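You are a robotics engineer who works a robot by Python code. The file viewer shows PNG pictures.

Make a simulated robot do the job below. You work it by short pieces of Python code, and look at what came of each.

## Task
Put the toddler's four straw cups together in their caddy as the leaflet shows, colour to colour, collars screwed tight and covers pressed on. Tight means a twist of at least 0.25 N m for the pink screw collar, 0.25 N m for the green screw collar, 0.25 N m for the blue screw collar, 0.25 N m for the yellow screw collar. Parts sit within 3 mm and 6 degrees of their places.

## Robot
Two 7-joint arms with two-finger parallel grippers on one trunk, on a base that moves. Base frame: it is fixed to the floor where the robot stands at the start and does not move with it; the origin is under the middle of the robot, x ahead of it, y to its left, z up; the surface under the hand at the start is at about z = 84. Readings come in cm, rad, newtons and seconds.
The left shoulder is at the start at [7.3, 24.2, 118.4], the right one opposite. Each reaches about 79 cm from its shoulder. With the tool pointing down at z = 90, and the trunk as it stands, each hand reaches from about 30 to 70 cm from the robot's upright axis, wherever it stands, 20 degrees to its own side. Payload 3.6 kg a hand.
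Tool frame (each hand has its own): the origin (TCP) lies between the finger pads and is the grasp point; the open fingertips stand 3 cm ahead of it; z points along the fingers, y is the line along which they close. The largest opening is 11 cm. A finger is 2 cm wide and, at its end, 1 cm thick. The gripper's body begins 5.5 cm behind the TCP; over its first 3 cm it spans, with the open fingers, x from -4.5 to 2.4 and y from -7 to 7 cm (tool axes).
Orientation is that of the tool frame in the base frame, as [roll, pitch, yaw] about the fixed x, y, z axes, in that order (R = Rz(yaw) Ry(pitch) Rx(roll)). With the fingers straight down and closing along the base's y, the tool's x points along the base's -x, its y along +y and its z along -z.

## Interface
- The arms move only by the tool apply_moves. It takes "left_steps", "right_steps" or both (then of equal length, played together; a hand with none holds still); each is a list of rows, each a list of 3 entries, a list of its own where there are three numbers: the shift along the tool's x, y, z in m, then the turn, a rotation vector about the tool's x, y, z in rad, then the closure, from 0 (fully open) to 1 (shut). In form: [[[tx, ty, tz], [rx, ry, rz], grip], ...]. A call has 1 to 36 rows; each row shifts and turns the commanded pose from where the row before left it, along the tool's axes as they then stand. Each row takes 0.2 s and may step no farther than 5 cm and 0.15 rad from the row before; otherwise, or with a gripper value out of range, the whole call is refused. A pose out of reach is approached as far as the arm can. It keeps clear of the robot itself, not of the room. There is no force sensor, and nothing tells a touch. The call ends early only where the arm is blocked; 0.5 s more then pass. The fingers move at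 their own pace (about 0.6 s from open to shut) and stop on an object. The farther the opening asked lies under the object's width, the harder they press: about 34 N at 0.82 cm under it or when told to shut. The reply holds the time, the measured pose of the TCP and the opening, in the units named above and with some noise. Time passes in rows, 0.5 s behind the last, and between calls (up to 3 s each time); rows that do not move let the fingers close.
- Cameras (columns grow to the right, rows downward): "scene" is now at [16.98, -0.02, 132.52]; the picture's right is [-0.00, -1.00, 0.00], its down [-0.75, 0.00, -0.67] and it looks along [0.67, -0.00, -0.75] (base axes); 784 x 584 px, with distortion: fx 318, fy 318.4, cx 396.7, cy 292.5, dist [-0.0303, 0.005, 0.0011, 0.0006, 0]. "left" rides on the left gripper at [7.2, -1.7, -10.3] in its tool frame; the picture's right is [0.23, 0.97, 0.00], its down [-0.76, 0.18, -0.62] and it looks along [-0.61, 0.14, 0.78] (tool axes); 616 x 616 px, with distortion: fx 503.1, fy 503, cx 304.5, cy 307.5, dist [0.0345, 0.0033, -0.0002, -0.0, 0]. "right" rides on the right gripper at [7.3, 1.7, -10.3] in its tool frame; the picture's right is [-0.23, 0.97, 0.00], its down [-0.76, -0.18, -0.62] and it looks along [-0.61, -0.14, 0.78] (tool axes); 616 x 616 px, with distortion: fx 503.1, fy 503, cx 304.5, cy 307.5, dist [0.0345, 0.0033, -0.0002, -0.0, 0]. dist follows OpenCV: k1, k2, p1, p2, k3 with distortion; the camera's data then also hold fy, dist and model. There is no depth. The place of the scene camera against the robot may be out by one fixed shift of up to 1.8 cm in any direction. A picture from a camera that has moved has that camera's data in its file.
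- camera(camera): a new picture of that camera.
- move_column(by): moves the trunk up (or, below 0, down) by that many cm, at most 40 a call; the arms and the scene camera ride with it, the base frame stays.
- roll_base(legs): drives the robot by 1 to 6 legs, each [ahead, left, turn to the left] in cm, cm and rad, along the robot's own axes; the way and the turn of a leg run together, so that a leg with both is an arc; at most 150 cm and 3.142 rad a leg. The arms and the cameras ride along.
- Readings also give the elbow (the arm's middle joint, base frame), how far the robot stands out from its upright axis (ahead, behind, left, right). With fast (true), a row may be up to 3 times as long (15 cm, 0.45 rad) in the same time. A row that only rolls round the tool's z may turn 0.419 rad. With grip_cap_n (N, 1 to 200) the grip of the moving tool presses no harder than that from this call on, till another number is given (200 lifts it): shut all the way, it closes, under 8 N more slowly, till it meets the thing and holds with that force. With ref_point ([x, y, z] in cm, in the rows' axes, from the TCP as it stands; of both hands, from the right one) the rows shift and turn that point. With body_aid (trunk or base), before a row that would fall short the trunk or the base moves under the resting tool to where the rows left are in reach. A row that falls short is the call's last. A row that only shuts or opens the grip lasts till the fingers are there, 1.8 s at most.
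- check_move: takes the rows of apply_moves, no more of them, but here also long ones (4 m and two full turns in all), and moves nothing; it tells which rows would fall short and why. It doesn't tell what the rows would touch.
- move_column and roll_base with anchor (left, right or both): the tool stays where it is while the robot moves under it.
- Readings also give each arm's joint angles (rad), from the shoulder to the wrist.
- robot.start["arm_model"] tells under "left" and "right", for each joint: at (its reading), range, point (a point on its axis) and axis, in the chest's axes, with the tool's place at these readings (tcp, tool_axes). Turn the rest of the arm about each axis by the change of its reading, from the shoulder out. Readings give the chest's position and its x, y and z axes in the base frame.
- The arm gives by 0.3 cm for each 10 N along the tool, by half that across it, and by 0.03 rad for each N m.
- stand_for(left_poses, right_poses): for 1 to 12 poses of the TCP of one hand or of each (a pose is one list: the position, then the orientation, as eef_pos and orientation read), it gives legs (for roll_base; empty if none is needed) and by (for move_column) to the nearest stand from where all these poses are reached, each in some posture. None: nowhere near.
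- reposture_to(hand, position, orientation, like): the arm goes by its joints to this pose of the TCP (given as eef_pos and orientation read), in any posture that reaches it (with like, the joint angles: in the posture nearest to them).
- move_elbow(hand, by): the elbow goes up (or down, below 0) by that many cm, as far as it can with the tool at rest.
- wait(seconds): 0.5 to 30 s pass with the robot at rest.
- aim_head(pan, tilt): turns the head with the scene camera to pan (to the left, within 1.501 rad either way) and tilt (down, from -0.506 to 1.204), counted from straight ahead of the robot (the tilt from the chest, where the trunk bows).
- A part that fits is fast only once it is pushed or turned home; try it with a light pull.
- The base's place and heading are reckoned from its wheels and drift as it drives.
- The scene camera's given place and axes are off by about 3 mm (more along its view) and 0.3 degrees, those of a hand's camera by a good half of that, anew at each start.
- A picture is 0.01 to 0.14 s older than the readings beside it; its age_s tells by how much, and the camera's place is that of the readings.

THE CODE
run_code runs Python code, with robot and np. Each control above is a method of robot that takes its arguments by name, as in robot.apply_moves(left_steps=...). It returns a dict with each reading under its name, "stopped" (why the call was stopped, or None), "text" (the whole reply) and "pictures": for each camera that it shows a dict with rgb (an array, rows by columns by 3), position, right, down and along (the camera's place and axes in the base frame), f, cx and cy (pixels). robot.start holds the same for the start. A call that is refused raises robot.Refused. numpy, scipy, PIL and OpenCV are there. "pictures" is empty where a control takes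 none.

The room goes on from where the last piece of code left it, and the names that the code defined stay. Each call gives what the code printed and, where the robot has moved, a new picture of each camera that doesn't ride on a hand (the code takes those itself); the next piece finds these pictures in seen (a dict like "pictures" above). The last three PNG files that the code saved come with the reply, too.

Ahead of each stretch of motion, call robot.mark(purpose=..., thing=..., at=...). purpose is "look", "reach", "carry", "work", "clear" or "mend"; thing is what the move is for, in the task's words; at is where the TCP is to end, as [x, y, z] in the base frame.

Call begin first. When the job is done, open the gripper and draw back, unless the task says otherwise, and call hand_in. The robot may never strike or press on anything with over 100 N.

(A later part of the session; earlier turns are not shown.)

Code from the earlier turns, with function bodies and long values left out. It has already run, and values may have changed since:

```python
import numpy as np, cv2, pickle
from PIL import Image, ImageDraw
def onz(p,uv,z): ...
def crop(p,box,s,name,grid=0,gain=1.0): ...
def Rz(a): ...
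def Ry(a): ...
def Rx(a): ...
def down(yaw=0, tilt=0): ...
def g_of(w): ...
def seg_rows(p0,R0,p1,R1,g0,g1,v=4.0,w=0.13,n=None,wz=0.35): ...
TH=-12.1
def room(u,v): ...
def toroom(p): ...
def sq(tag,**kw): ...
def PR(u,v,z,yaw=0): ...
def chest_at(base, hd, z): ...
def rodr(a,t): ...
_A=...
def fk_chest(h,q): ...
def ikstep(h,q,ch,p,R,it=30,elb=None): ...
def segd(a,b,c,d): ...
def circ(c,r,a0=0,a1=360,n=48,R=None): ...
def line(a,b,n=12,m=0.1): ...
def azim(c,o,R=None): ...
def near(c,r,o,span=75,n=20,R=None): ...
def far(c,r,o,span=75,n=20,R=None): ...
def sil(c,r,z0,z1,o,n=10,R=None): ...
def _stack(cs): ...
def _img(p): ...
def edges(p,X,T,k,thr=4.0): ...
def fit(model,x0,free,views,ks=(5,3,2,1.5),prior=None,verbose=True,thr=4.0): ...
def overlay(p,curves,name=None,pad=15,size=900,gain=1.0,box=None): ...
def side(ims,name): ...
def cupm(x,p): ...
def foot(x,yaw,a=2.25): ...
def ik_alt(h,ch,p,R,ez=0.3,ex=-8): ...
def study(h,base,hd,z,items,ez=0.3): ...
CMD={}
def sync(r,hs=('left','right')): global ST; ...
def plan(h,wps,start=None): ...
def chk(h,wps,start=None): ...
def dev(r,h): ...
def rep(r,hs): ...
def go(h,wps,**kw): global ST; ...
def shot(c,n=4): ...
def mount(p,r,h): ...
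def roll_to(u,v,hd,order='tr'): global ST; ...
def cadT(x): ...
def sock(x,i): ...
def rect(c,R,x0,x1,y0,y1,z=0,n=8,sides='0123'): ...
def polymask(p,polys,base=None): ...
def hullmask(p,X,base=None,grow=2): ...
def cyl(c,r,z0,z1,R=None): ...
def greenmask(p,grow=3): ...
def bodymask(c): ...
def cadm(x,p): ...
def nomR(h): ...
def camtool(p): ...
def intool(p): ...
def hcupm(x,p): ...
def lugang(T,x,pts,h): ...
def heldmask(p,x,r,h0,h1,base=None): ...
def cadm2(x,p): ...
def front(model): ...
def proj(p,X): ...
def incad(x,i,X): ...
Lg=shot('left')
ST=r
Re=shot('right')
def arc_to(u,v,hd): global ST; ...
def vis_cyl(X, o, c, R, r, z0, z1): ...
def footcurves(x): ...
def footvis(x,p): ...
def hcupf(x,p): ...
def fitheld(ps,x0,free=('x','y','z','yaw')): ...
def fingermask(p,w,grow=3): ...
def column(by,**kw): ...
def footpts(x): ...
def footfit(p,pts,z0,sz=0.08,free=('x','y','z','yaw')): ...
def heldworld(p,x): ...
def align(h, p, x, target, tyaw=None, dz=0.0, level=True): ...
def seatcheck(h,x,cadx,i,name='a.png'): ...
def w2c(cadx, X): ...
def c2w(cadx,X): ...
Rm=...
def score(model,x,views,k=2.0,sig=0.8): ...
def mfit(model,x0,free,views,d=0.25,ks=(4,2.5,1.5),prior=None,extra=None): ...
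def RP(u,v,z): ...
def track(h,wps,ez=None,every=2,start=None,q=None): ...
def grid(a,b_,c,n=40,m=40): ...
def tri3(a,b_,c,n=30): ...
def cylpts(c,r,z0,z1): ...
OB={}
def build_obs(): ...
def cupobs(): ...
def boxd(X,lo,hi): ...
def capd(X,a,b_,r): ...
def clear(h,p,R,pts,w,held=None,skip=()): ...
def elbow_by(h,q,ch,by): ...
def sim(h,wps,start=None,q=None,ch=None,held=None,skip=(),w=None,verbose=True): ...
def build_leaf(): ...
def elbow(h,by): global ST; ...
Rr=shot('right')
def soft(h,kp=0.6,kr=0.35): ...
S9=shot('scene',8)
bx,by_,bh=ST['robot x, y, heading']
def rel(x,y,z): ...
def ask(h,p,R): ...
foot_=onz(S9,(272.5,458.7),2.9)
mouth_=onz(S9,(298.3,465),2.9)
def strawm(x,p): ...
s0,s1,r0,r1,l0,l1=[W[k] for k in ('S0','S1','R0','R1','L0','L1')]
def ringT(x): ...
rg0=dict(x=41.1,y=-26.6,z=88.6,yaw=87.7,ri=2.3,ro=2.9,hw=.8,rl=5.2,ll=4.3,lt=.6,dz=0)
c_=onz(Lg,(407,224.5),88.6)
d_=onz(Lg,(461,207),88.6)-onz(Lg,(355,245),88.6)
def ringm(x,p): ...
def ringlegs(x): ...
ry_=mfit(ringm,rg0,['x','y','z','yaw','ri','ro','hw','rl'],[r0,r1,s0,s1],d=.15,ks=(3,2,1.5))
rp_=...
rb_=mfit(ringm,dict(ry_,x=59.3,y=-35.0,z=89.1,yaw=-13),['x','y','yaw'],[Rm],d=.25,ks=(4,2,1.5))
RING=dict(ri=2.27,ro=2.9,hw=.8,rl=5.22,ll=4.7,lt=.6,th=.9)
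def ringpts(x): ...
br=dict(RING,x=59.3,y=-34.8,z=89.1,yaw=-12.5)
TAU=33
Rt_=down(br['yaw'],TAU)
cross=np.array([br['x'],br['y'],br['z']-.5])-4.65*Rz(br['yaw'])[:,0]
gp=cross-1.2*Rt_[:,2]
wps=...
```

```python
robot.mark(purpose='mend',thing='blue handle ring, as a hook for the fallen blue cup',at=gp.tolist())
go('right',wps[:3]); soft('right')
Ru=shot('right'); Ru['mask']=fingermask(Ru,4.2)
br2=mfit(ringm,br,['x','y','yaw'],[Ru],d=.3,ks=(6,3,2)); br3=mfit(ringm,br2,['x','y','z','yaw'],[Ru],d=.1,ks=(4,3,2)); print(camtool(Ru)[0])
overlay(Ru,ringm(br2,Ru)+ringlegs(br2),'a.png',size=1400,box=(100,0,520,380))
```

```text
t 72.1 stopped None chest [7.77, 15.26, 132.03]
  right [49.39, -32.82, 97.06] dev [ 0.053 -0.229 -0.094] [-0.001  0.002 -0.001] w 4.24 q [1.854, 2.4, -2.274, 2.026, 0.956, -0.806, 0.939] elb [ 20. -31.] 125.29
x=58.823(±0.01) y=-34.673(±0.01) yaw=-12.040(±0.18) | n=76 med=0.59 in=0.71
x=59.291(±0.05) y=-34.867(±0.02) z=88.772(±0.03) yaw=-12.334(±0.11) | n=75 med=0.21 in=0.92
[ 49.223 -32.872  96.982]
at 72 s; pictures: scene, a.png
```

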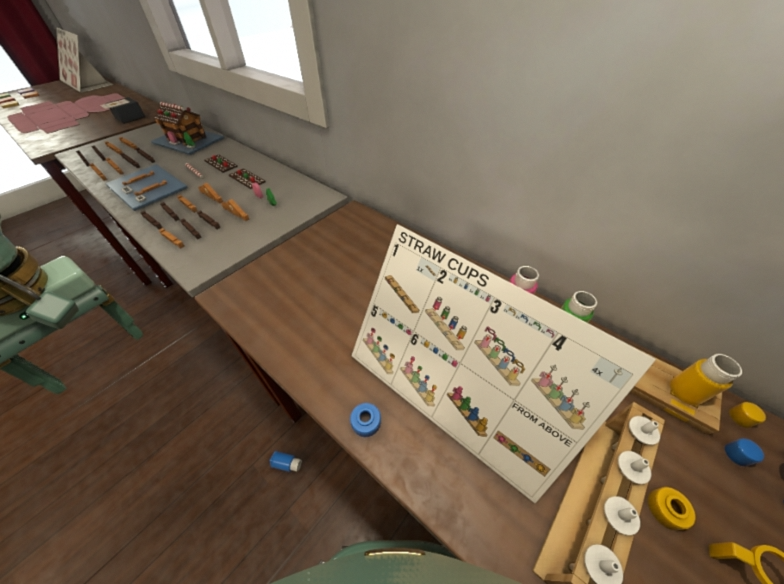

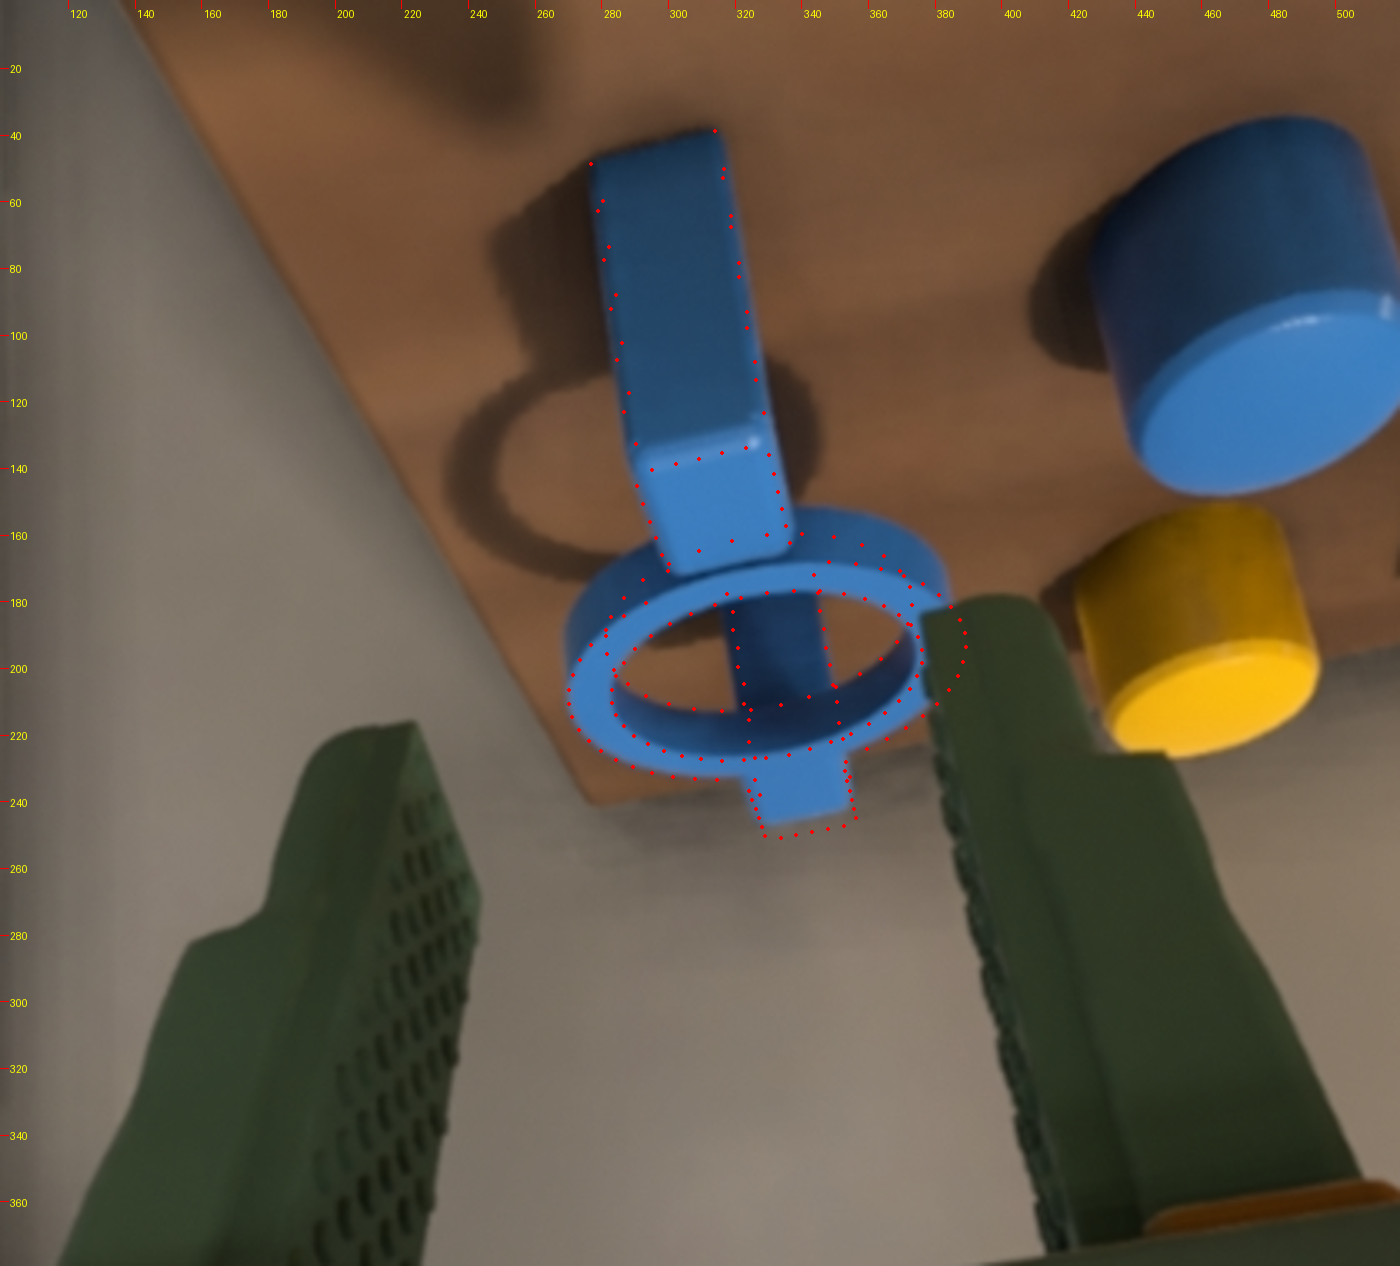

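```python
def ringm(x,p):
    c,R=ringT(x); f=lambda *v:c+R@np.array(v); hw,rl,zt=x['hw'],x['rl'],-x['dz']
    out=[circ(c,x['ri'],R=R,n=40),circ(c,x['ro'],25,155,18,R=R),circ(c,x['ro'],205,335,18,R=R)]
    for s in (-1,1): out+=[line(f(s*3.0,hw,zt),f(s*rl,hw,zt),6),line(f(s*3.0,-hw,zt),f(s*rl,-hw,zt),6),line(f(s*rl,-hw,zt),f(s*rl,hw,zt),5,.15)]
    return out
def ringm_near(x,p):
    c,R=ringT(x); f=lambda *v:c+R@np.array(v); hw,rl=x['hw'],x['rl']
    return ringm(x,p)+[line(f(-rl,yy,-.6),f(-rl,yy,-x['ll']),10) for yy in (-hw,hw)]+[line(f(-rl,-hw,-x['ll']),f(-rl,hw,-x['ll']),5,.15),circ(f(0,0,-x['th']),x['ri'],-60,60,12,R=R),circ(f(0,0,-x['th']),x['ro'],115,150,6,R=R),circ(f(0,0,-x['th']),x['ro'],210,245,6,R=R)]
RING['dz']=.15
b4=mfit(ringm_near,dict(br3,dz=.15,z=88.9,x=59.2),['x','y','z','yaw','dz','hw','ll','th','ri','rl'],[Ru],d=.1,ks=(4,3,2))
overlay(Ru,ringm_near(b4,Ru),'a.png',size=1000)
t,R=camtool(Ru)
Rt_=down(b4['yaw'],TAU); cross=np.array([b4['x'],b4['y'],b4['z']-.5])-4.7*Rz(b4['yaw'])[:,0]; gp=cross-1.2*Rt_[:,2]+(CMD['right'][0]-t); print(gp,CMD['right'][0]-t)
```

```text
x=58.976(±0.06) y=-34.740(±0.02) z=88.975(±0.04) yaw=-12.484(±0.10) dz=0.199(±0.01) hw=0.888(±0.01) ll=4.948(±0.03) th=0.842(±0.02) ri=2.239(±0.01) rl=5.146(±0.02) | n=135 med=0.31 in=0.98
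[ 53.895 -33.439  89.597] [0.146 0.144 0.116]
at 72 s; pictures: a.png
```

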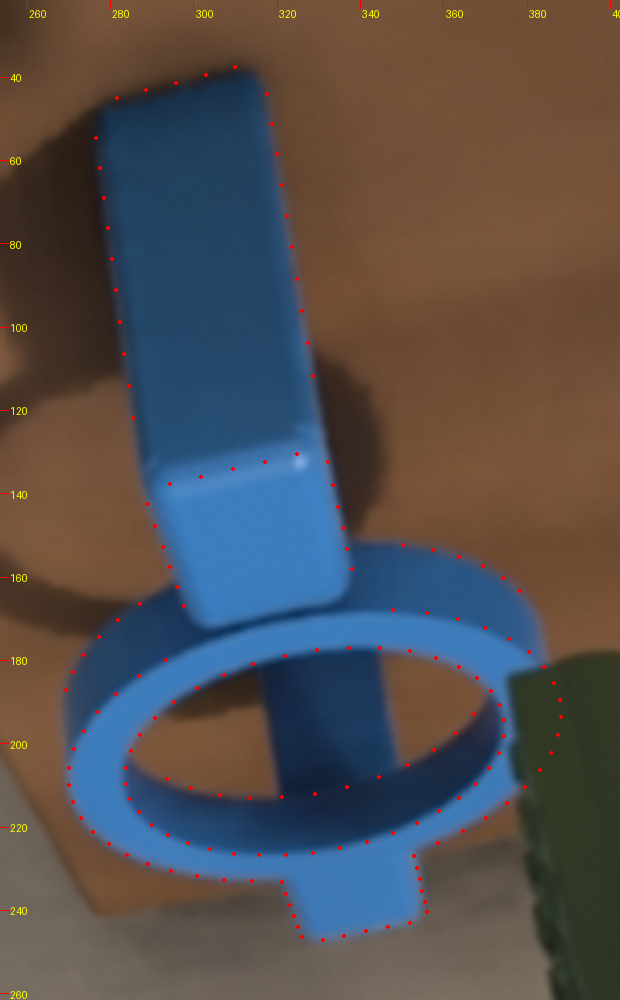

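```python
RING.update(dz=.2,hw=.89,ll=4.95,th=.82,ri=2.26,rl=5.18)
go('right',[dict(p=gp+[0.05,0,0],R=Rt_,v=2.5),dict(g=1,g0=1,n=1)],grip_cap_n=25)
Rv=shot('right')
if 1.3<ST['right_gripper_width']<2.1:
    go('right',[dict(d=[0,0,2],n=2),dict(d=[0,0,10],v=3.5)]); soft('right')
    Rw=shot('right'); side([crop(Rv,(100,60,520,420),2.2,None,50),crop(Rw,(100,60,520,420),2.2,None,50)],'a.png')
```

```text
t 74.9 stopped None chest [7.74, 15.28, 132.13]
  right [53.82, -33.28, 89.66] dev [-0.125  0.159  0.063] [0.002 0.002 0.003] w 1.75 q [2.241, 2.367, -2.541, 1.714, 0.906, -0.768, 0.78] elb [ 24. -29.] 118.03
t 76.4 stopped None chest [7.67, 15.38, 132.47]
  right [53.7, -33.46, 101.55] dev [-0.245 -0.021 -0.047] [0.002 0.002 0.003] w 1.75 q [1.97, 2.347, -2.152, 1.979, 1.178, -1.016, 0.85] elb [ 23. -31.] 124.17
at 76 s; pictures: scene, a.png
```

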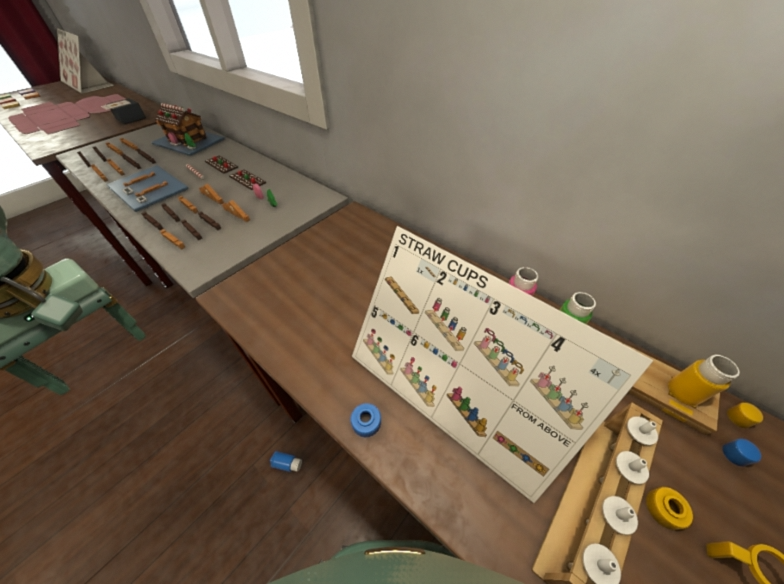

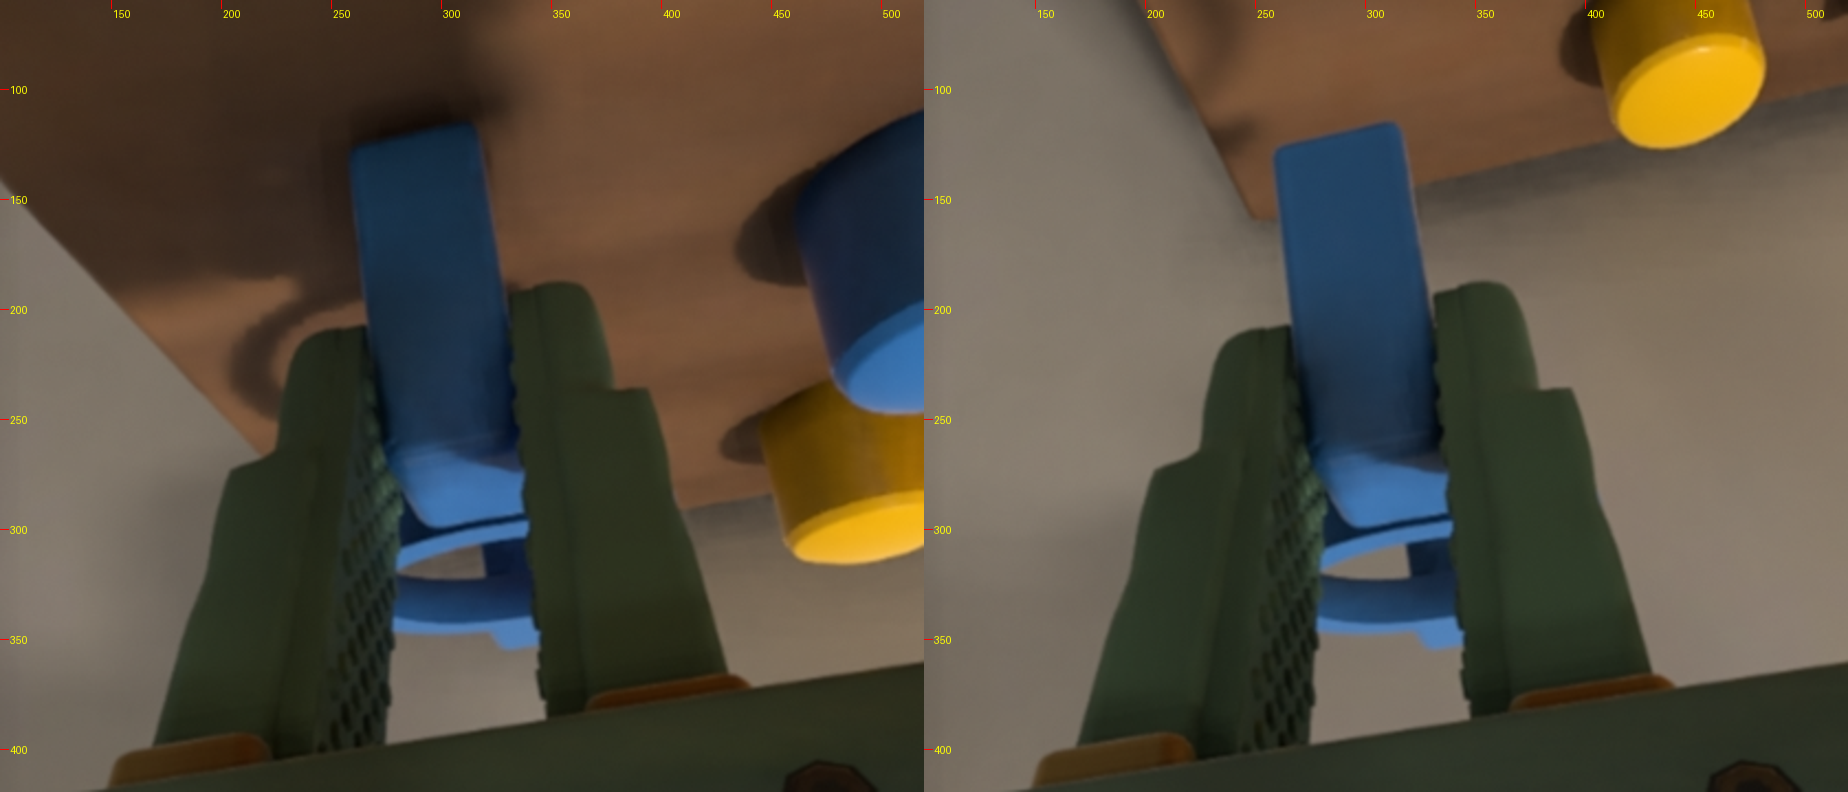

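```python
def toolview(p):
    t,R=camtool(p); q=dict(p); q['position']=R.T@(p['position']-t)
    for k in ('right','down','along'): q[k]=R.T@p[k]
    return q
tv,Rv_=camtool(Rv)
# ring pose in a frame that rides with the tool, level at the pick
F0=down(0,TAU)
def pickview(p):
    q=toolview(p); q['position']=F0@q['position']
    for k in ('right','down','along'): q[k]=F0@q[k]
    return q
Pw=pickview(Rw); Pw['mask']=fingermask(Rw,1.75,1)
def ringm_held(x,p):
    c,R=ringT(x); f=lambda *v:c+R@np.array(v); hw,rl,zt=x['hw'],x['rl'],-x['dz']
    return [circ(c,x['ri'],-35,35,10,R=R),circ(c,x['ro'],20,40,5,R=R),circ(c,x['ri'],150,210,8,R=R),circ(c,x['ro'],160,200,8,R=R),circ(f(0,0,-x['th']),x['ri'],-25,25,8,R=R),
            line(f(rl,-hw,zt),f(rl,hw,zt),5,.15),line(f(3.6,-hw,zt),f(rl,-hw,zt),4)]+[line(f(-rl,yy,-2.5),f(-rl,yy,-x['ll']),10) for yy in (-hw,hw)]+[line(f(-rl,-hw,-x['ll']),f(-rl,hw,-x['ll']),8,.15)]
x0=dict(RING,x=4.7+1.2*np.sin(np.radians(TAU)),y=0,z=.5-1.2*np.cos(np.radians(TAU)),yaw=0,ry=0)
Pw['mask']=bodymask('right')
hr=mfit(ringm_held,x0,['x','y','z','yaw','ry'],[Pw],d=.1,ks=(5,3,2),prior=dict(x=.1,z=.1,ry=1,yaw=1)); print(x0)
overlay(Pw,ringm_held(hr,Pw),'a.png',size=900)
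for uv in [(0,583),(0,450),(0,300),(270,583),(130,583)]: print(uv,toroom(onz(S9,uv,0)),toroom(onz(S9,uv,100)))
```

```text
x=5.719(±0.02) y=-0.009(±0.01) z=-0.559(±0.01) yaw=-0.505(±0.11) ry=0.145(±0.12) | n=60 med=0.08 in=0.95
{'ri': 2.26, 'ro': 2.9, 'hw': 0.89, 'rl': 5.18, 'll': 4.95, 'lt': 0.6, 'th': 0.82, 'dz': 0.2, 'x': np.float64(5.353566842018033), 'y': 0, 'z': np.float64(-0.5064046815345089), 'yaw': 0, 'ry': 0}
(0, 583) [-78.649 124.801] [-15.599  55.317]
(0, 450) [-68.79 178.84] [-12.524  72.168]
(0, 300) [-49.43  287.596] [ -6.487 106.082]
(270, 583) [-17.84   53.617] [ 3.364 33.119]
(130, 583) [-49.277  90.339] [-6.439 44.571]
at 76 s; pictures: a.png
```

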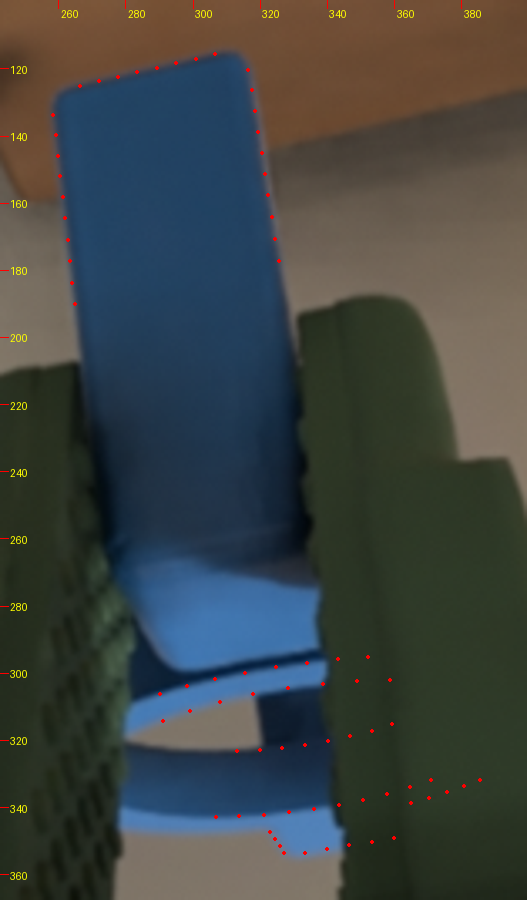

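```python
robot.mark(purpose='look',thing='floor on the way to the fallen blue cup',at=CMD['right'][0].tolist())
r=robot.aim_head(pan=1.45,tilt=0.84); ST=r
S10=shot('scene')
im=crop(S10,(0,0,784,584),2,None,0); d=ImageDraw.Draw(im)
for u in range(-120,21,20):
    for v in range(-20,181,20):
        X=RP(u,v,0)
        if (X-S10['position'])@S10['along']>20:
            uv=proj(S10,X)[0]*2; d.ellipse([uv[0]-3,uv[1]-3,uv[0]+3,uv[1]+3],fill=(255,255,0)); d.text((uv[0]+4,uv[1]),f'{u},{v}',fill=(255,255,0))
im.save('a.png')
```

```text
at 78 s; pictures: scene, a.png
```

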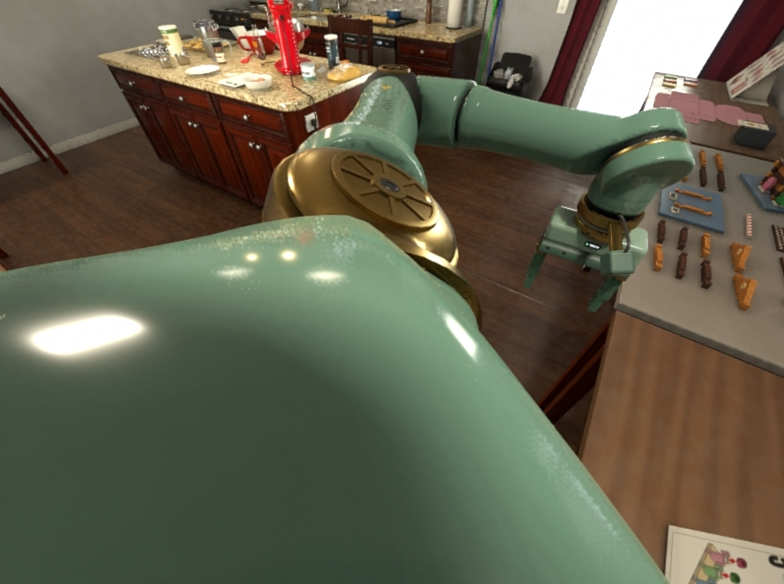

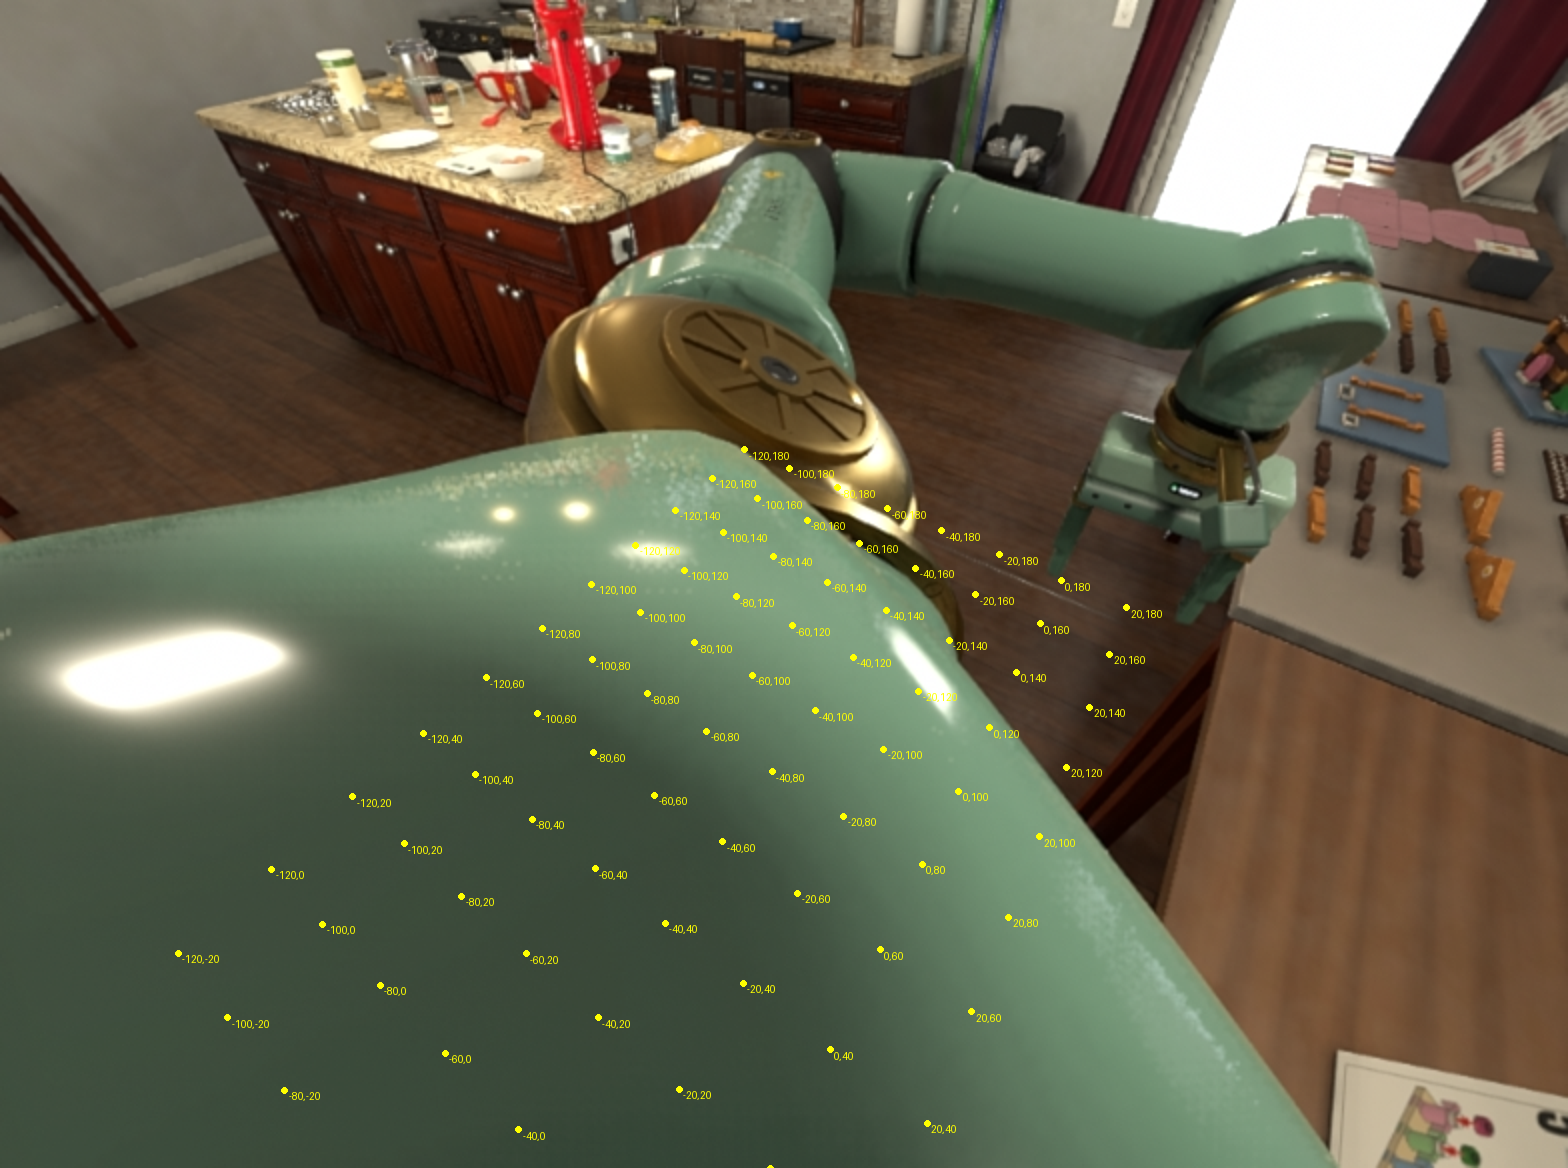

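```python
HK=dict(K=np.array([5.6+5.18-.6,0,-.56-.8]))   # the hook's inner corner, in the level frame of the pick
def hookpose(Kw,sdir,alpha):
    # tool pose that puts the hook's inner corner at Kw, its leg alpha below the horizontal, pointing against sdir
    R=down(sdir,alpha-(90-TAU)); F=R@F0.T
    return np.array(Kw)-F@HK['K'],R
def cup_state(th,rp=2.3):
    # side view: s from the foot's face toward the mouth as it lies; returns foot centre, axis, upper normal
    t=np.radians(th); e=np.array([np.cos(t),np.sin(t)]); n=np.array([-np.sin(t),np.cos(t)])
    c1=np.array([1.0,0])+2.9*n-1.0*e
    t0=np.arctan2(.6,1.0)
    if t<=t0: return c1,e,n
    e0=np.array([np.cos(t0),np.sin(t0)]); n0=np.array([-np.sin(t0),np.cos(t0)]); O=np.array([1.0,0])+.6*n0-1.0*e0
    return O+rp*n,e,n
def hookK(th,alpha,gap=.6,r=1.68):
    c,e,n=cup_state(th); lip=c+11.4*e+r*n; a=np.radians(alpha); leg=np.array([np.cos(a),np.sin(a)])
    return lip+gap*leg
for th,al in [(0,25),(15,30),(30,40),(45,50),(60,60),(75,68),(90,72)]: print(th,al,hookK(th,al))
def chest_low(base,hd,x=18.4,z=88.65,bow=31.5): return np.array([*room(*base),0])+Rz(hd+TH)@np.array([x,0,0])+[0,0,z],Rz(hd+TH)@Ry(bow)
FOOT=np.array([*foot_[:2],0]); SD=np.degrees(np.arctan2(*(mouth_-foot_)[1::-1])); print(SD)
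def KW(k,lat=0): return FOOT+Rz(SD)@np.array([k[0],lat,k[1]])
def floor_wps():
    k0=hookK(0,25)-[0,.7]; leg=np.array([np.cos(np.radians(25)),np.sin(np.radians(25))])
    L=[(k0+5*leg+[0,6],25),(k0+5*leg,25),(k0,25)]+[(hookK(th,al),al) for th,al in [(0,25),(15,30),(30,40),(45,50),(60,60),(75,68),(90,72)]]
    out=[]
    for k,al in L: p,R=hookpose(KW(k),SD,al); out.append(dict(p=p,R=R))
    return out
F1=(-25.6,65.4); HD1=65
chH=chest_at(room(*F1),HD1+TH,132.4); chL=chest_low(F1,HD1)
def relF(x,y,z,base=F1,hd=HD1): return np.array([*room(*base),0])+Rz(hd+TH)@np.array([x,y,z])
OBsave=dict(OB)
print('carry'); carry=[dict(p=rel(27,-50,116),R=down(-22,20)),dict(p=rel(36,-24,120),R=down(-40,5))]
q,(p_,R_)=sim('right',carry,held=(6,-3,7))
dH=HD1+TH-np.degrees(bh)
st=(relF(36,-24,120),Rz(dH)@R_)
print('down beside the table'); OB.clear(); OB['table']=np.vstack([grid(RP(20,0,z),RP(30,0,z),RP(20,130,z),6,130) for z in (72,76,80,84.2)]+[cylpts(room(24,90),3.5,0,80),cylpts(room(26,97),4,0,80)])
q,st=sim('right',[dict(p=relF(35,-20,100),R=down(SD+20,-5)),dict(p=relF(34,-20,76),R=down(SD,-15))],start=st,q=q,ch=chH)
for s_ in np.linspace(0,1,12):
    z=132.4+(88.65-132.4)*s_; x=np.interp(-z,[-132.4,-118.66,-92.25,-88.65],[2.0,5.48,16.6,18.4]); bow=np.interp(-z,[-132.4,-118.66,-92.25,-88.65],[3.1,8.5,28,31.5])
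    q,ep,er,pts=ikstep('right',q,chest_low(F1,HD1,x,z,bow),st[0]+[0,0,z-132.4],st[1],20)
print('after column',np.round(q,2),ep,er); st=(st[0]+[0,0,88.65-132.4],st[1])
print('floor'); q,st=sim('right',floor_wps(),start=st,q=q,ch=chL)
OBfloor=dict(OB); OB.clear(); OB.update(OBsave)
```

```text
0 25 [11.944  4.834]
15 30 [10.38   7.416]
30 40 [8.176 9.552]
45 50 [ 5.466 11.335]
60 60 [ 2.387 12.382]
75 68 [-0.835 12.598]
90 72 [-3.961 11.971]
-73.83943062672633
carry
[55.7 -5.3] 116.0 err 0.0 lim 0.15 q6min 1.08 q [ 1.75  1.93 -1.61  2.36  1.87 -1.9   1.91] elb [ 35. -29.] 131 cup0:held=5.1 rightwall:=5.8
[45.8 20.4] 120.0 err 0.3 lim 0.00 q6min 1.93 q [ 2.02  0.97 -1.8   2.2   2.38 -1.94  3.  ] elb [51. -7.] 140 leaf:held=-0.4
down beside the table
[ 7.3 88.7] 100.0 err 8.9 lim 0.00 q6min 0.74 q [ 2.02  0.62 -2.57  2.19  1.56 -0.8   3.  ] elb [24. 75.] 140 
[ 6.9 87.8] 76.0 err 6.4 lim 0.00 q6min 0.87 q [-0.05  0.22 -0.25  1.59  0.78 -1.44  2.83] elb [ 4. 56.] 102 table:body=3.7
after column [-0.05  0.26 -0.21  1.95  0.62 -1.29  2.81] 1.4207545772268864e-08 3.347351837068696e-10
floor
[13.2 72.3] 22.0 err 0.0 lim 0.24 q6min 0.17 q [-0.12  0.57 -0.29  1.24  2.05 -0.46  1.13] elb [13. 54.] 65 table:upper=-1.0
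[13.2 72.3] 16.0 err 0.0 lim 0.68 q6min 0.51 q [ 0.11  0.37 -0.17  0.76  2.18 -0.69  0.84] elb [10. 60.] 60 table:upper=4.3
[11.1 76.3] 13.9 err 0.0 lim 0.58 q6min 0.65 q [ 0.24  0.28 -0.19  0.62  2.15 -0.65  0.78] elb [ 9. 64.] 58 
[11.1 76.3] 14.6 err 0.0 lim 0.68 q6min 0.62 q [ 0.2   0.31 -0.22  0.71  2.12 -0.62  0.85] elb [10. 63.] 59 
[ 9.9 78.4] 16.9 err 0.0 lim 0.76 q6min 0.22 q [ 0.17  0.51 -0.65  1.07  1.74 -0.22  1.45] elb [14. 60.] 61 table:upper=3.9
[ 8.1 81.8] 18.2 err 0.0 lim 0.60 q6min 0.28 q [ 0.09  0.32 -0.34  1.27  0.67 -0.6   2.4 ] elb [ 8. 60.] 60 table:upper=4.4
[ 6.2 85.4] 18.9 err 0.0 lim 0.35 q6min 0.72 q [ 0.14  0.13 -0.24  1.32  0.37 -0.93  2.65] elb [ 4. 63.] 58 
[ 4.1 89.2] 18.7 err 0.0 lim 0.17 q6min 1.01 q [ 0.27 -0.04 -0.23  1.2   0.16 -1.15  2.83] elb [ 1. 69.] 57 
[ 2.2 92.7] 17.7 err 0.0 lim 0.02 q6min 1.19 q [ 0.45 -0.16 -0.23  0.93 -0.   -1.23  2.98] elb [-0. 75.] 57 
[ 0.6 95.8] 16.4 err 0.5 lim 0.00 q6min 1.10 q [ 0.69 -0.29 -0.06  0.49 -0.29 -1.1   3.  ] elb [-0. 84.] 58
at 78 s; pictures: none, as the robot has not moved
```

```python
PATH=[(0,25),(15,30),(30,40),(45,50),(60,60),(75,68)]
def floor_wps():
    k0=hookK(0,25)-[0,.7]; leg=np.array([np.cos(np.radians(25)),np.sin(np.radians(25))])
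    L=[(k0+5*leg+[0,3],25),(k0+5*leg,25),(k0,25)]+[(hookK(th,al),al) for th,al in PATH]+[(np.array([-2.0,12.6]),72)]
    out=[]
    for k,al in L: p,R=hookpose(KW(k),SD,al); out.append(dict(p=p,R=R))
    return out
def quick(h,q,ch,wps,st):
    p,R=st; rg=_A[h][3]; mj=9;m6=9;me=0;mt=99;dq=0
    for wp in wps:
        for pp,RR,_ in seg_rows(p,R,wp['p'],wp['R'],0,0,v=1.0,w=.05):
            q2,ep,er,pts=ikstep(h,q,ch,pp,RR,8); dq=max(dq,np.abs(q2-q).max()); q=q2; me=max(me,ep+10*er); m=np.minimum(q-rg[:,0],rg[:,1]-q); mj=min(mj,m.min()); m6=min(m6,abs(q[5]))
            mt=min(mt,capd(OBfloor['table'],pts[1],pts[3],5.5).min())
        p,R=wp['p'],wp['R']
    return mj,m6,me,mt,dq,q
wf=floor_wps(); res_=[]
rng=np.random.default_rng(0)
for k in range(70):
    s_=[rng.uniform(0,1),rng.uniform(0,.7),rng.uniform(-2.4,2.4),1.0,rng.uniform(-2.5,2.5),rng.choice([-.6,.6]),rng.uniform(-2.5,2.5)]
    q,ep,er,pts=ikstep('right',s_,chL,wf[0]['p'],wf[0]['R'],60)
    if ep>.05 or er>.005: continue
    o=quick('right',q,chL,wf[1:],(wf[0]['p'],wf[0]['R'])); res_.append((o,q,pts[3]))
res_.sort(key=lambda a:-min(a[0][0],a[0][1]*2))
for o,q,e in res_[:14]: print(f'lim {o[0]:.2f} q6 {o[1]:.2f} err {o[2]:.1f} table {o[3]:.1f} dq {o[4]:.2f}',np.round(q,2),'->',np.round(o[5],2),np.round(toroom(e)))
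```

```text
lim 0.34 q6 0.16 err 0.0 table -2.3 dq 0.53 [ 0.55  0.79 -1.71  1.04 -1.81 -0.57 -0.38] -> [ 1.12  0.01 -2.18  0.72  1.36 -0.95 -2.55] [23. 65.]
lim 0.35 q6 0.14 err 0.0 table -2.3 dq 0.61 [ 0.53  0.79 -1.67  1.04 -1.86 -0.55 -0.37] -> [ 1.12  0.01 -2.17  0.72  1.35 -0.95 -2.55] [23. 64.]
lim 0.17 q6 0.05 err 0.0 table -1.7 dq 0.18 [ 0.06  0.62 -0.59  1.04 -0.71  0.4  -2.67] -> [ 1.02  0.06 -1.85  0.72  1.14 -1.07 -2.6 ] [16. 57.]
lim 0.17 q6 0.05 err 0.0 table -1.7 dq 0.18 [ 0.06  0.62 -0.59  1.04 -0.71  0.4  -2.67] -> [ 1.02  0.06 -1.85  0.72  1.14 -1.07 -2.6 ] [16. 57.]
lim 0.10 q6 0.05 err 0.0 table -1.2 dq 0.13 [ 0.09  0.65 -0.69  1.04 -0.51  0.37 -2.78] -> [ 0.95  0.07 -1.65  0.72  1.   -1.14 -2.65] [17. 57.]
lim 0.07 q6 0.63 err 0.0 table 8.4 dq 0.15 [-0.03  0.24  0.18  1.04  1.72 -0.85  1.15] -> [ 0.56 -0.33  0.11  0.72 -0.38 -1.14  2.91] [ 6. 57.]
lim 0.06 q6 0.56 err 0.0 table 8.0 dq 0.17 [-0.03  0.29  0.1   1.04  1.79 -0.79  1.13] -> [ 0.56 -0.3   0.03  0.72 -0.31 -1.16  2.94] [ 7. 57.]
lim 0.02 q6 0.47 err 0.0 table 7.5 dq 0.21 [-0.04  0.33  0.01  1.04  1.86 -0.73  1.11] -> [ 0.56 -0.27 -0.05  0.72 -0.23 -1.19  2.98] [ 8. 56.]
lim 0.01 q6 0.45 err 0.0 table 7.2 dq 0.22 [-0.04  0.34 -0.01  1.04  1.88 -0.71  1.11] -> [ 0.56 -0.26 -0.07  0.72 -0.21 -1.19  2.99] [ 8. 56.]
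lim 0.00 q6 0.04 err 6.1 table 0.2 dq 0.26 [ 0.21  0.73 -0.99  1.04 -2.86 -0.36  0.13] -> [ 1.03  0.05 -1.9   0.72 -2.54  1.06 -0.02] [19. 59.]
lim 0.00 q6 0.37 err 22.7 table -3.7 dq 0.77 [ 0.7   0.76 -2.02  1.04  1.25  0.7   2.38] -> [ 0.86  0.1  -1.41  0.85  2.86  1.26 -0.21] [24. 67.]
lim 0.00 q6 0.27 err 6.5 table 0.4 dq 0.38 [-0.02  0.45 -0.21  1.04 -1.36  0.58 -2.42] -> [ 1.03  0.06 -1.88  0.72 -2.55  1.06 -0.03] [11. 56.]
lim 0.00 q6 0.56 err 6.7 table 0.5 dq 0.32 [-0.04  0.31  0.06  1.04 -1.71  0.76 -2.41] -> [ 1.03  0.06 -1.88  0.72 -2.56  1.07 -0.03] [ 8. 57.]
lim 0.00 q6 0.05 err 0.3 table -0.6 dq 0.12 [ 0.29  0.77 -1.16  1.04  0.42  0.38  2.87] -> [ 0.57 -0.23 -0.15  0.72 -0.15 -1.21  3.  ] [20. 60.]
at 78 s; pictures: none, as the robot has not moved
```

```python
def standfor(hd,s0=8.5,lat=7):
    nad=toroom(KW((s0,0),-lat)); return tuple(nad-(Rz(hd)@[20,-24.2,0])[:2])
for hd in (20,30,40):
  for s0_,lat in ((7.5,7),(7.5,3)):
    Fb=standfor(hd,s0_,lat); chL=chest_low(Fb,hd); print(hd,s0_,lat,np.round(Fb,1))
    for q3 in (-.3,0,.3):
        q,ep,er,pts=ikstep('right',[0,.4,q3,1.0,1.3,-.7,.9],chL,wf[0]['p'],wf[0]['R'],60)
        o=quick('right',q,chL,wf[1:],(wf[0]['p'],wf[0]['R']))
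        print(f'   lim {o[0]:.2f} q6 {o[1]:.2f} err {o[2]:.1f} table {o[3]:.1f} dq {o[4]:.2f}',np.round(q,2),'->',np.round(o[5],2),np.round(toroom(pts[3])))
```

```text
20 7.5 7 [-22.8  90.1]
   lim 0.09 q6 0.84 err 0.0 table 9.4 dq 0.12 [ 0.24  0.44 -0.27  1.01  1.56 -1.06  1.14] -> [ 0.24 -0.31 -0.41  0.77 -0.62 -1.04  2.73] [ 3. 60.]
   lim 0.04 q6 0.92 err 0.0 table 9.7 dq 0.12 [ 0.22  0.38 -0.13  1.01  1.47 -1.14  1.13] -> [ 0.22 -0.36 -0.29  0.77 -0.74 -0.99  2.68] [ 2. 62.]
   lim 0.00 q6 0.90 err 0.0 table 9.8 dq 0.12 [ 0.22  0.31 -0.01  1.01  1.4  -1.22  1.12] -> [ 0.21 -0.4  -0.18  0.77 -0.84 -0.94  2.63] [ 1. 63.]
20 7.5 3 [-19.3  92. ]
   lim 0.05 q6 0.78 err 0.0 table 6.8 dq 0.12 [ 0.14  0.46 -0.25  1.04  1.58 -1.01  1.06] -> [ 0.13 -0.35 -0.28  0.81 -0.82 -0.94  2.71] [ 4. 61.]
   lim 0.00 q6 0.82 err 0.1 table 6.8 dq 0.13 [ 0.13  0.38 -0.11  1.04  1.5  -1.1   1.06] -> [ 0.12 -0.4  -0.15  0.81 -0.95 -0.88  2.65] [ 3. 62.]
   lim 0.00 q6 0.76 err 1.2 table 6.9 dq 0.14 [ 0.13  0.31  0.02  1.04  1.42 -1.18  1.05] -> [ 0.11 -0.4  -0.12  0.81 -0.98 -0.86  2.64] [ 2. 64.]
30 7.5 7 [-25.2  85.2]
   lim 0.09 q6 0.77 err 0.0 table 9.2 dq 0.12 [ 0.17  0.45 -0.21  1.01  1.63 -0.98  1.13] -> [ 0.31 -0.32 -0.34  0.77 -0.52 -1.08  2.79] [ 4. 59.]
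   lim 0.03 q6 0.86 err 0.0 table 9.5 dq 0.12 [ 0.16  0.37 -0.06  1.01  1.54 -1.08  1.14] -> [ 0.3  -0.37 -0.2   0.77 -0.65 -1.03  2.72] [ 3. 61.]
   lim 0.00 q6 0.93 err 0.7 table 9.7 dq 0.12 [ 0.16  0.3   0.07  1.01  1.46 -1.16  1.13] -> [ 0.29 -0.4  -0.1   0.77 -0.74 -0.99  2.67] [ 2. 62.]
30 7.5 3 [-21.6  87.1]
   lim 0.03 q6 0.70 err 0.0 table 6.7 dq 0.13 [ 0.08  0.45 -0.21  1.04  1.66 -0.93  1.06] -> [ 0.2  -0.37 -0.22  0.81 -0.72 -0.99  2.76] [ 5. 60.]
   lim 0.00 q6 0.81 err 1.0 table 6.8 dq 0.12 [ 0.07  0.36 -0.04  1.04  1.56 -1.03  1.06] -> [ 0.19 -0.4  -0.11  0.81 -0.82 -0.94  2.71] [ 4. 61.]
   lim 0.00 q6 0.81 err 1.3 table 6.9 dq 0.13 [ 0.07  0.29  0.09  1.04  1.48 -1.12  1.06] -> [ 0.19 -0.4  -0.1   0.81 -0.83 -0.94  2.7 ] [ 3. 63.]
40 7.5 7 [-26.6  79.9]
   lim 0.09 q6 0.68 err 0.0 table 8.8 dq 0.14 [ 0.11  0.44 -0.16  1.01  1.72 -0.9   1.12] -> [ 0.38 -0.31 -0.28  0.77 -0.42 -1.13  2.84] [ 5. 58.]
   lim 0.03 q6 0.80 err 0.0 table 9.3 dq 0.12 [ 0.1   0.35  0.01  1.01  1.61 -1.01  1.14] -> [ 0.37 -0.37 -0.12  0.77 -0.55 -1.07  2.77] [ 4. 60.]
   lim 0.00 q6 0.88 err 0.6 table 9.5 dq 0.12 [ 0.11  0.28  0.14  1.01  1.52 -1.1   1.13] -> [ 0.37 -0.4  -0.02  0.77 -0.65 -1.03  2.72] [ 2. 61.]
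40 7.5 3 [-23.1  81.8]
   lim 0.02 q6 0.61 err 0.0 table 6.6 dq 0.15 [ 0.02  0.43 -0.15  1.04  1.74 -0.85  1.04] -> [ 0.28 -0.38 -0.15  0.81 -0.62 -1.04  2.81] [ 7. 59.]
   lim 0.00 q6 0.74 err 1.1 table 6.8 dq 0.12 [ 0.02  0.34  0.02  1.04  1.63 -0.96  1.06] -> [ 0.27 -0.4  -0.06  0.81 -0.7  -1.    2.77] [ 5. 60.]
   lim 0.00 q6 0.83 err 1.2 table 6.8 dq 0.11 [ 0.02  0.26  0.16  1.04  1.54 -1.06  1.06] -> [ 0.27 -0.4  -0.05  0.81 -0.7  -1.    2.76] [ 4. 62.]
at 78 s; pictures: none, as the robot has not moved
```

```python
def torel(X): return Rz(-np.degrees(bh))@(np.array(X)-[bx,by_,0])
crop(Rr,(400,0,616,140),6,'a.png',20,1.2)
for uv in [(424,104),(450,108),(480,105),(505,95),(540,101),(600,109)]:
    print(uv,[np.round(torel(onz(Rr,uv,z))[:2]).tolist() for z in (3,15,30,50,70)])
for ang in (0,25,50,75):
    out=[]
    for rad in (18,22,26,30,34):
        xy=rad*np.array([np.cos(np.radians(ang)),np.sin(np.radians(ang))]); d=np.hypot(xy[0]-18.3,xy[1]-24.2); z=12.1+d*d/118+1.5
        s=ask('left',rel(*xy,z),down(np.degrees(bh)+ang+180)); out.append((rad,round(z),'ok' if 'in reach with the trunk' in s else 'no'))
    print(ang,out)
```

```text
(424, 104) [[13.0, 26.0], [14.0, 22.0], [16.0, 17.0], [18.0, 10.0], [20.0, 4.0]]
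(450, 108) [[8.0, 29.0], [10.0, 25.0], [12.0, 19.0], [15.0, 12.0], [18.0, 5.0]]
(480, 105) [[2.0, 31.0], [4.0, 26.0], [8.0, 20.0], [12.0, 13.0], [16.0, 5.0]]
(505, 95) [[-3.0, 30.0], [-0.0, 26.0], [4.0, 20.0], [9.0, 13.0], [14.0, 5.0]]
(540, 101) [[-10.0, 34.0], [-6.0, 29.0], [-1.0, 23.0], [5.0, 15.0], [11.0, 7.0]]
(600, 109) [[-21.0, 40.0], [-16.0, 35.0], [-10.0, 28.0], [-2.0, 18.0], [7.0, 9.0]]
0 [(18, 19, 'no'), (22, 19, 'no'), (26, 19, 'no'), (30, 20, 'ok'), (34, 21, 'ok')]
25 [(18, 16, 'no'), (22, 16, 'no'), (26, 15, 'no'), (30, 15, 'ok'), (34, 16, 'ok')]
50 [(18, 15, 'no'), (22, 14, 'no'), (26, 14, 'no'), (30, 14, 'ok'), (34, 14, 'ok')]
75 [(18, 16, 'no'), (22, 15, 'no'), (26, 15, 'no'), (30, 15, 'ok'), (34, 15, 'ok')]
at 78 s; pictures: scene, a.png
```

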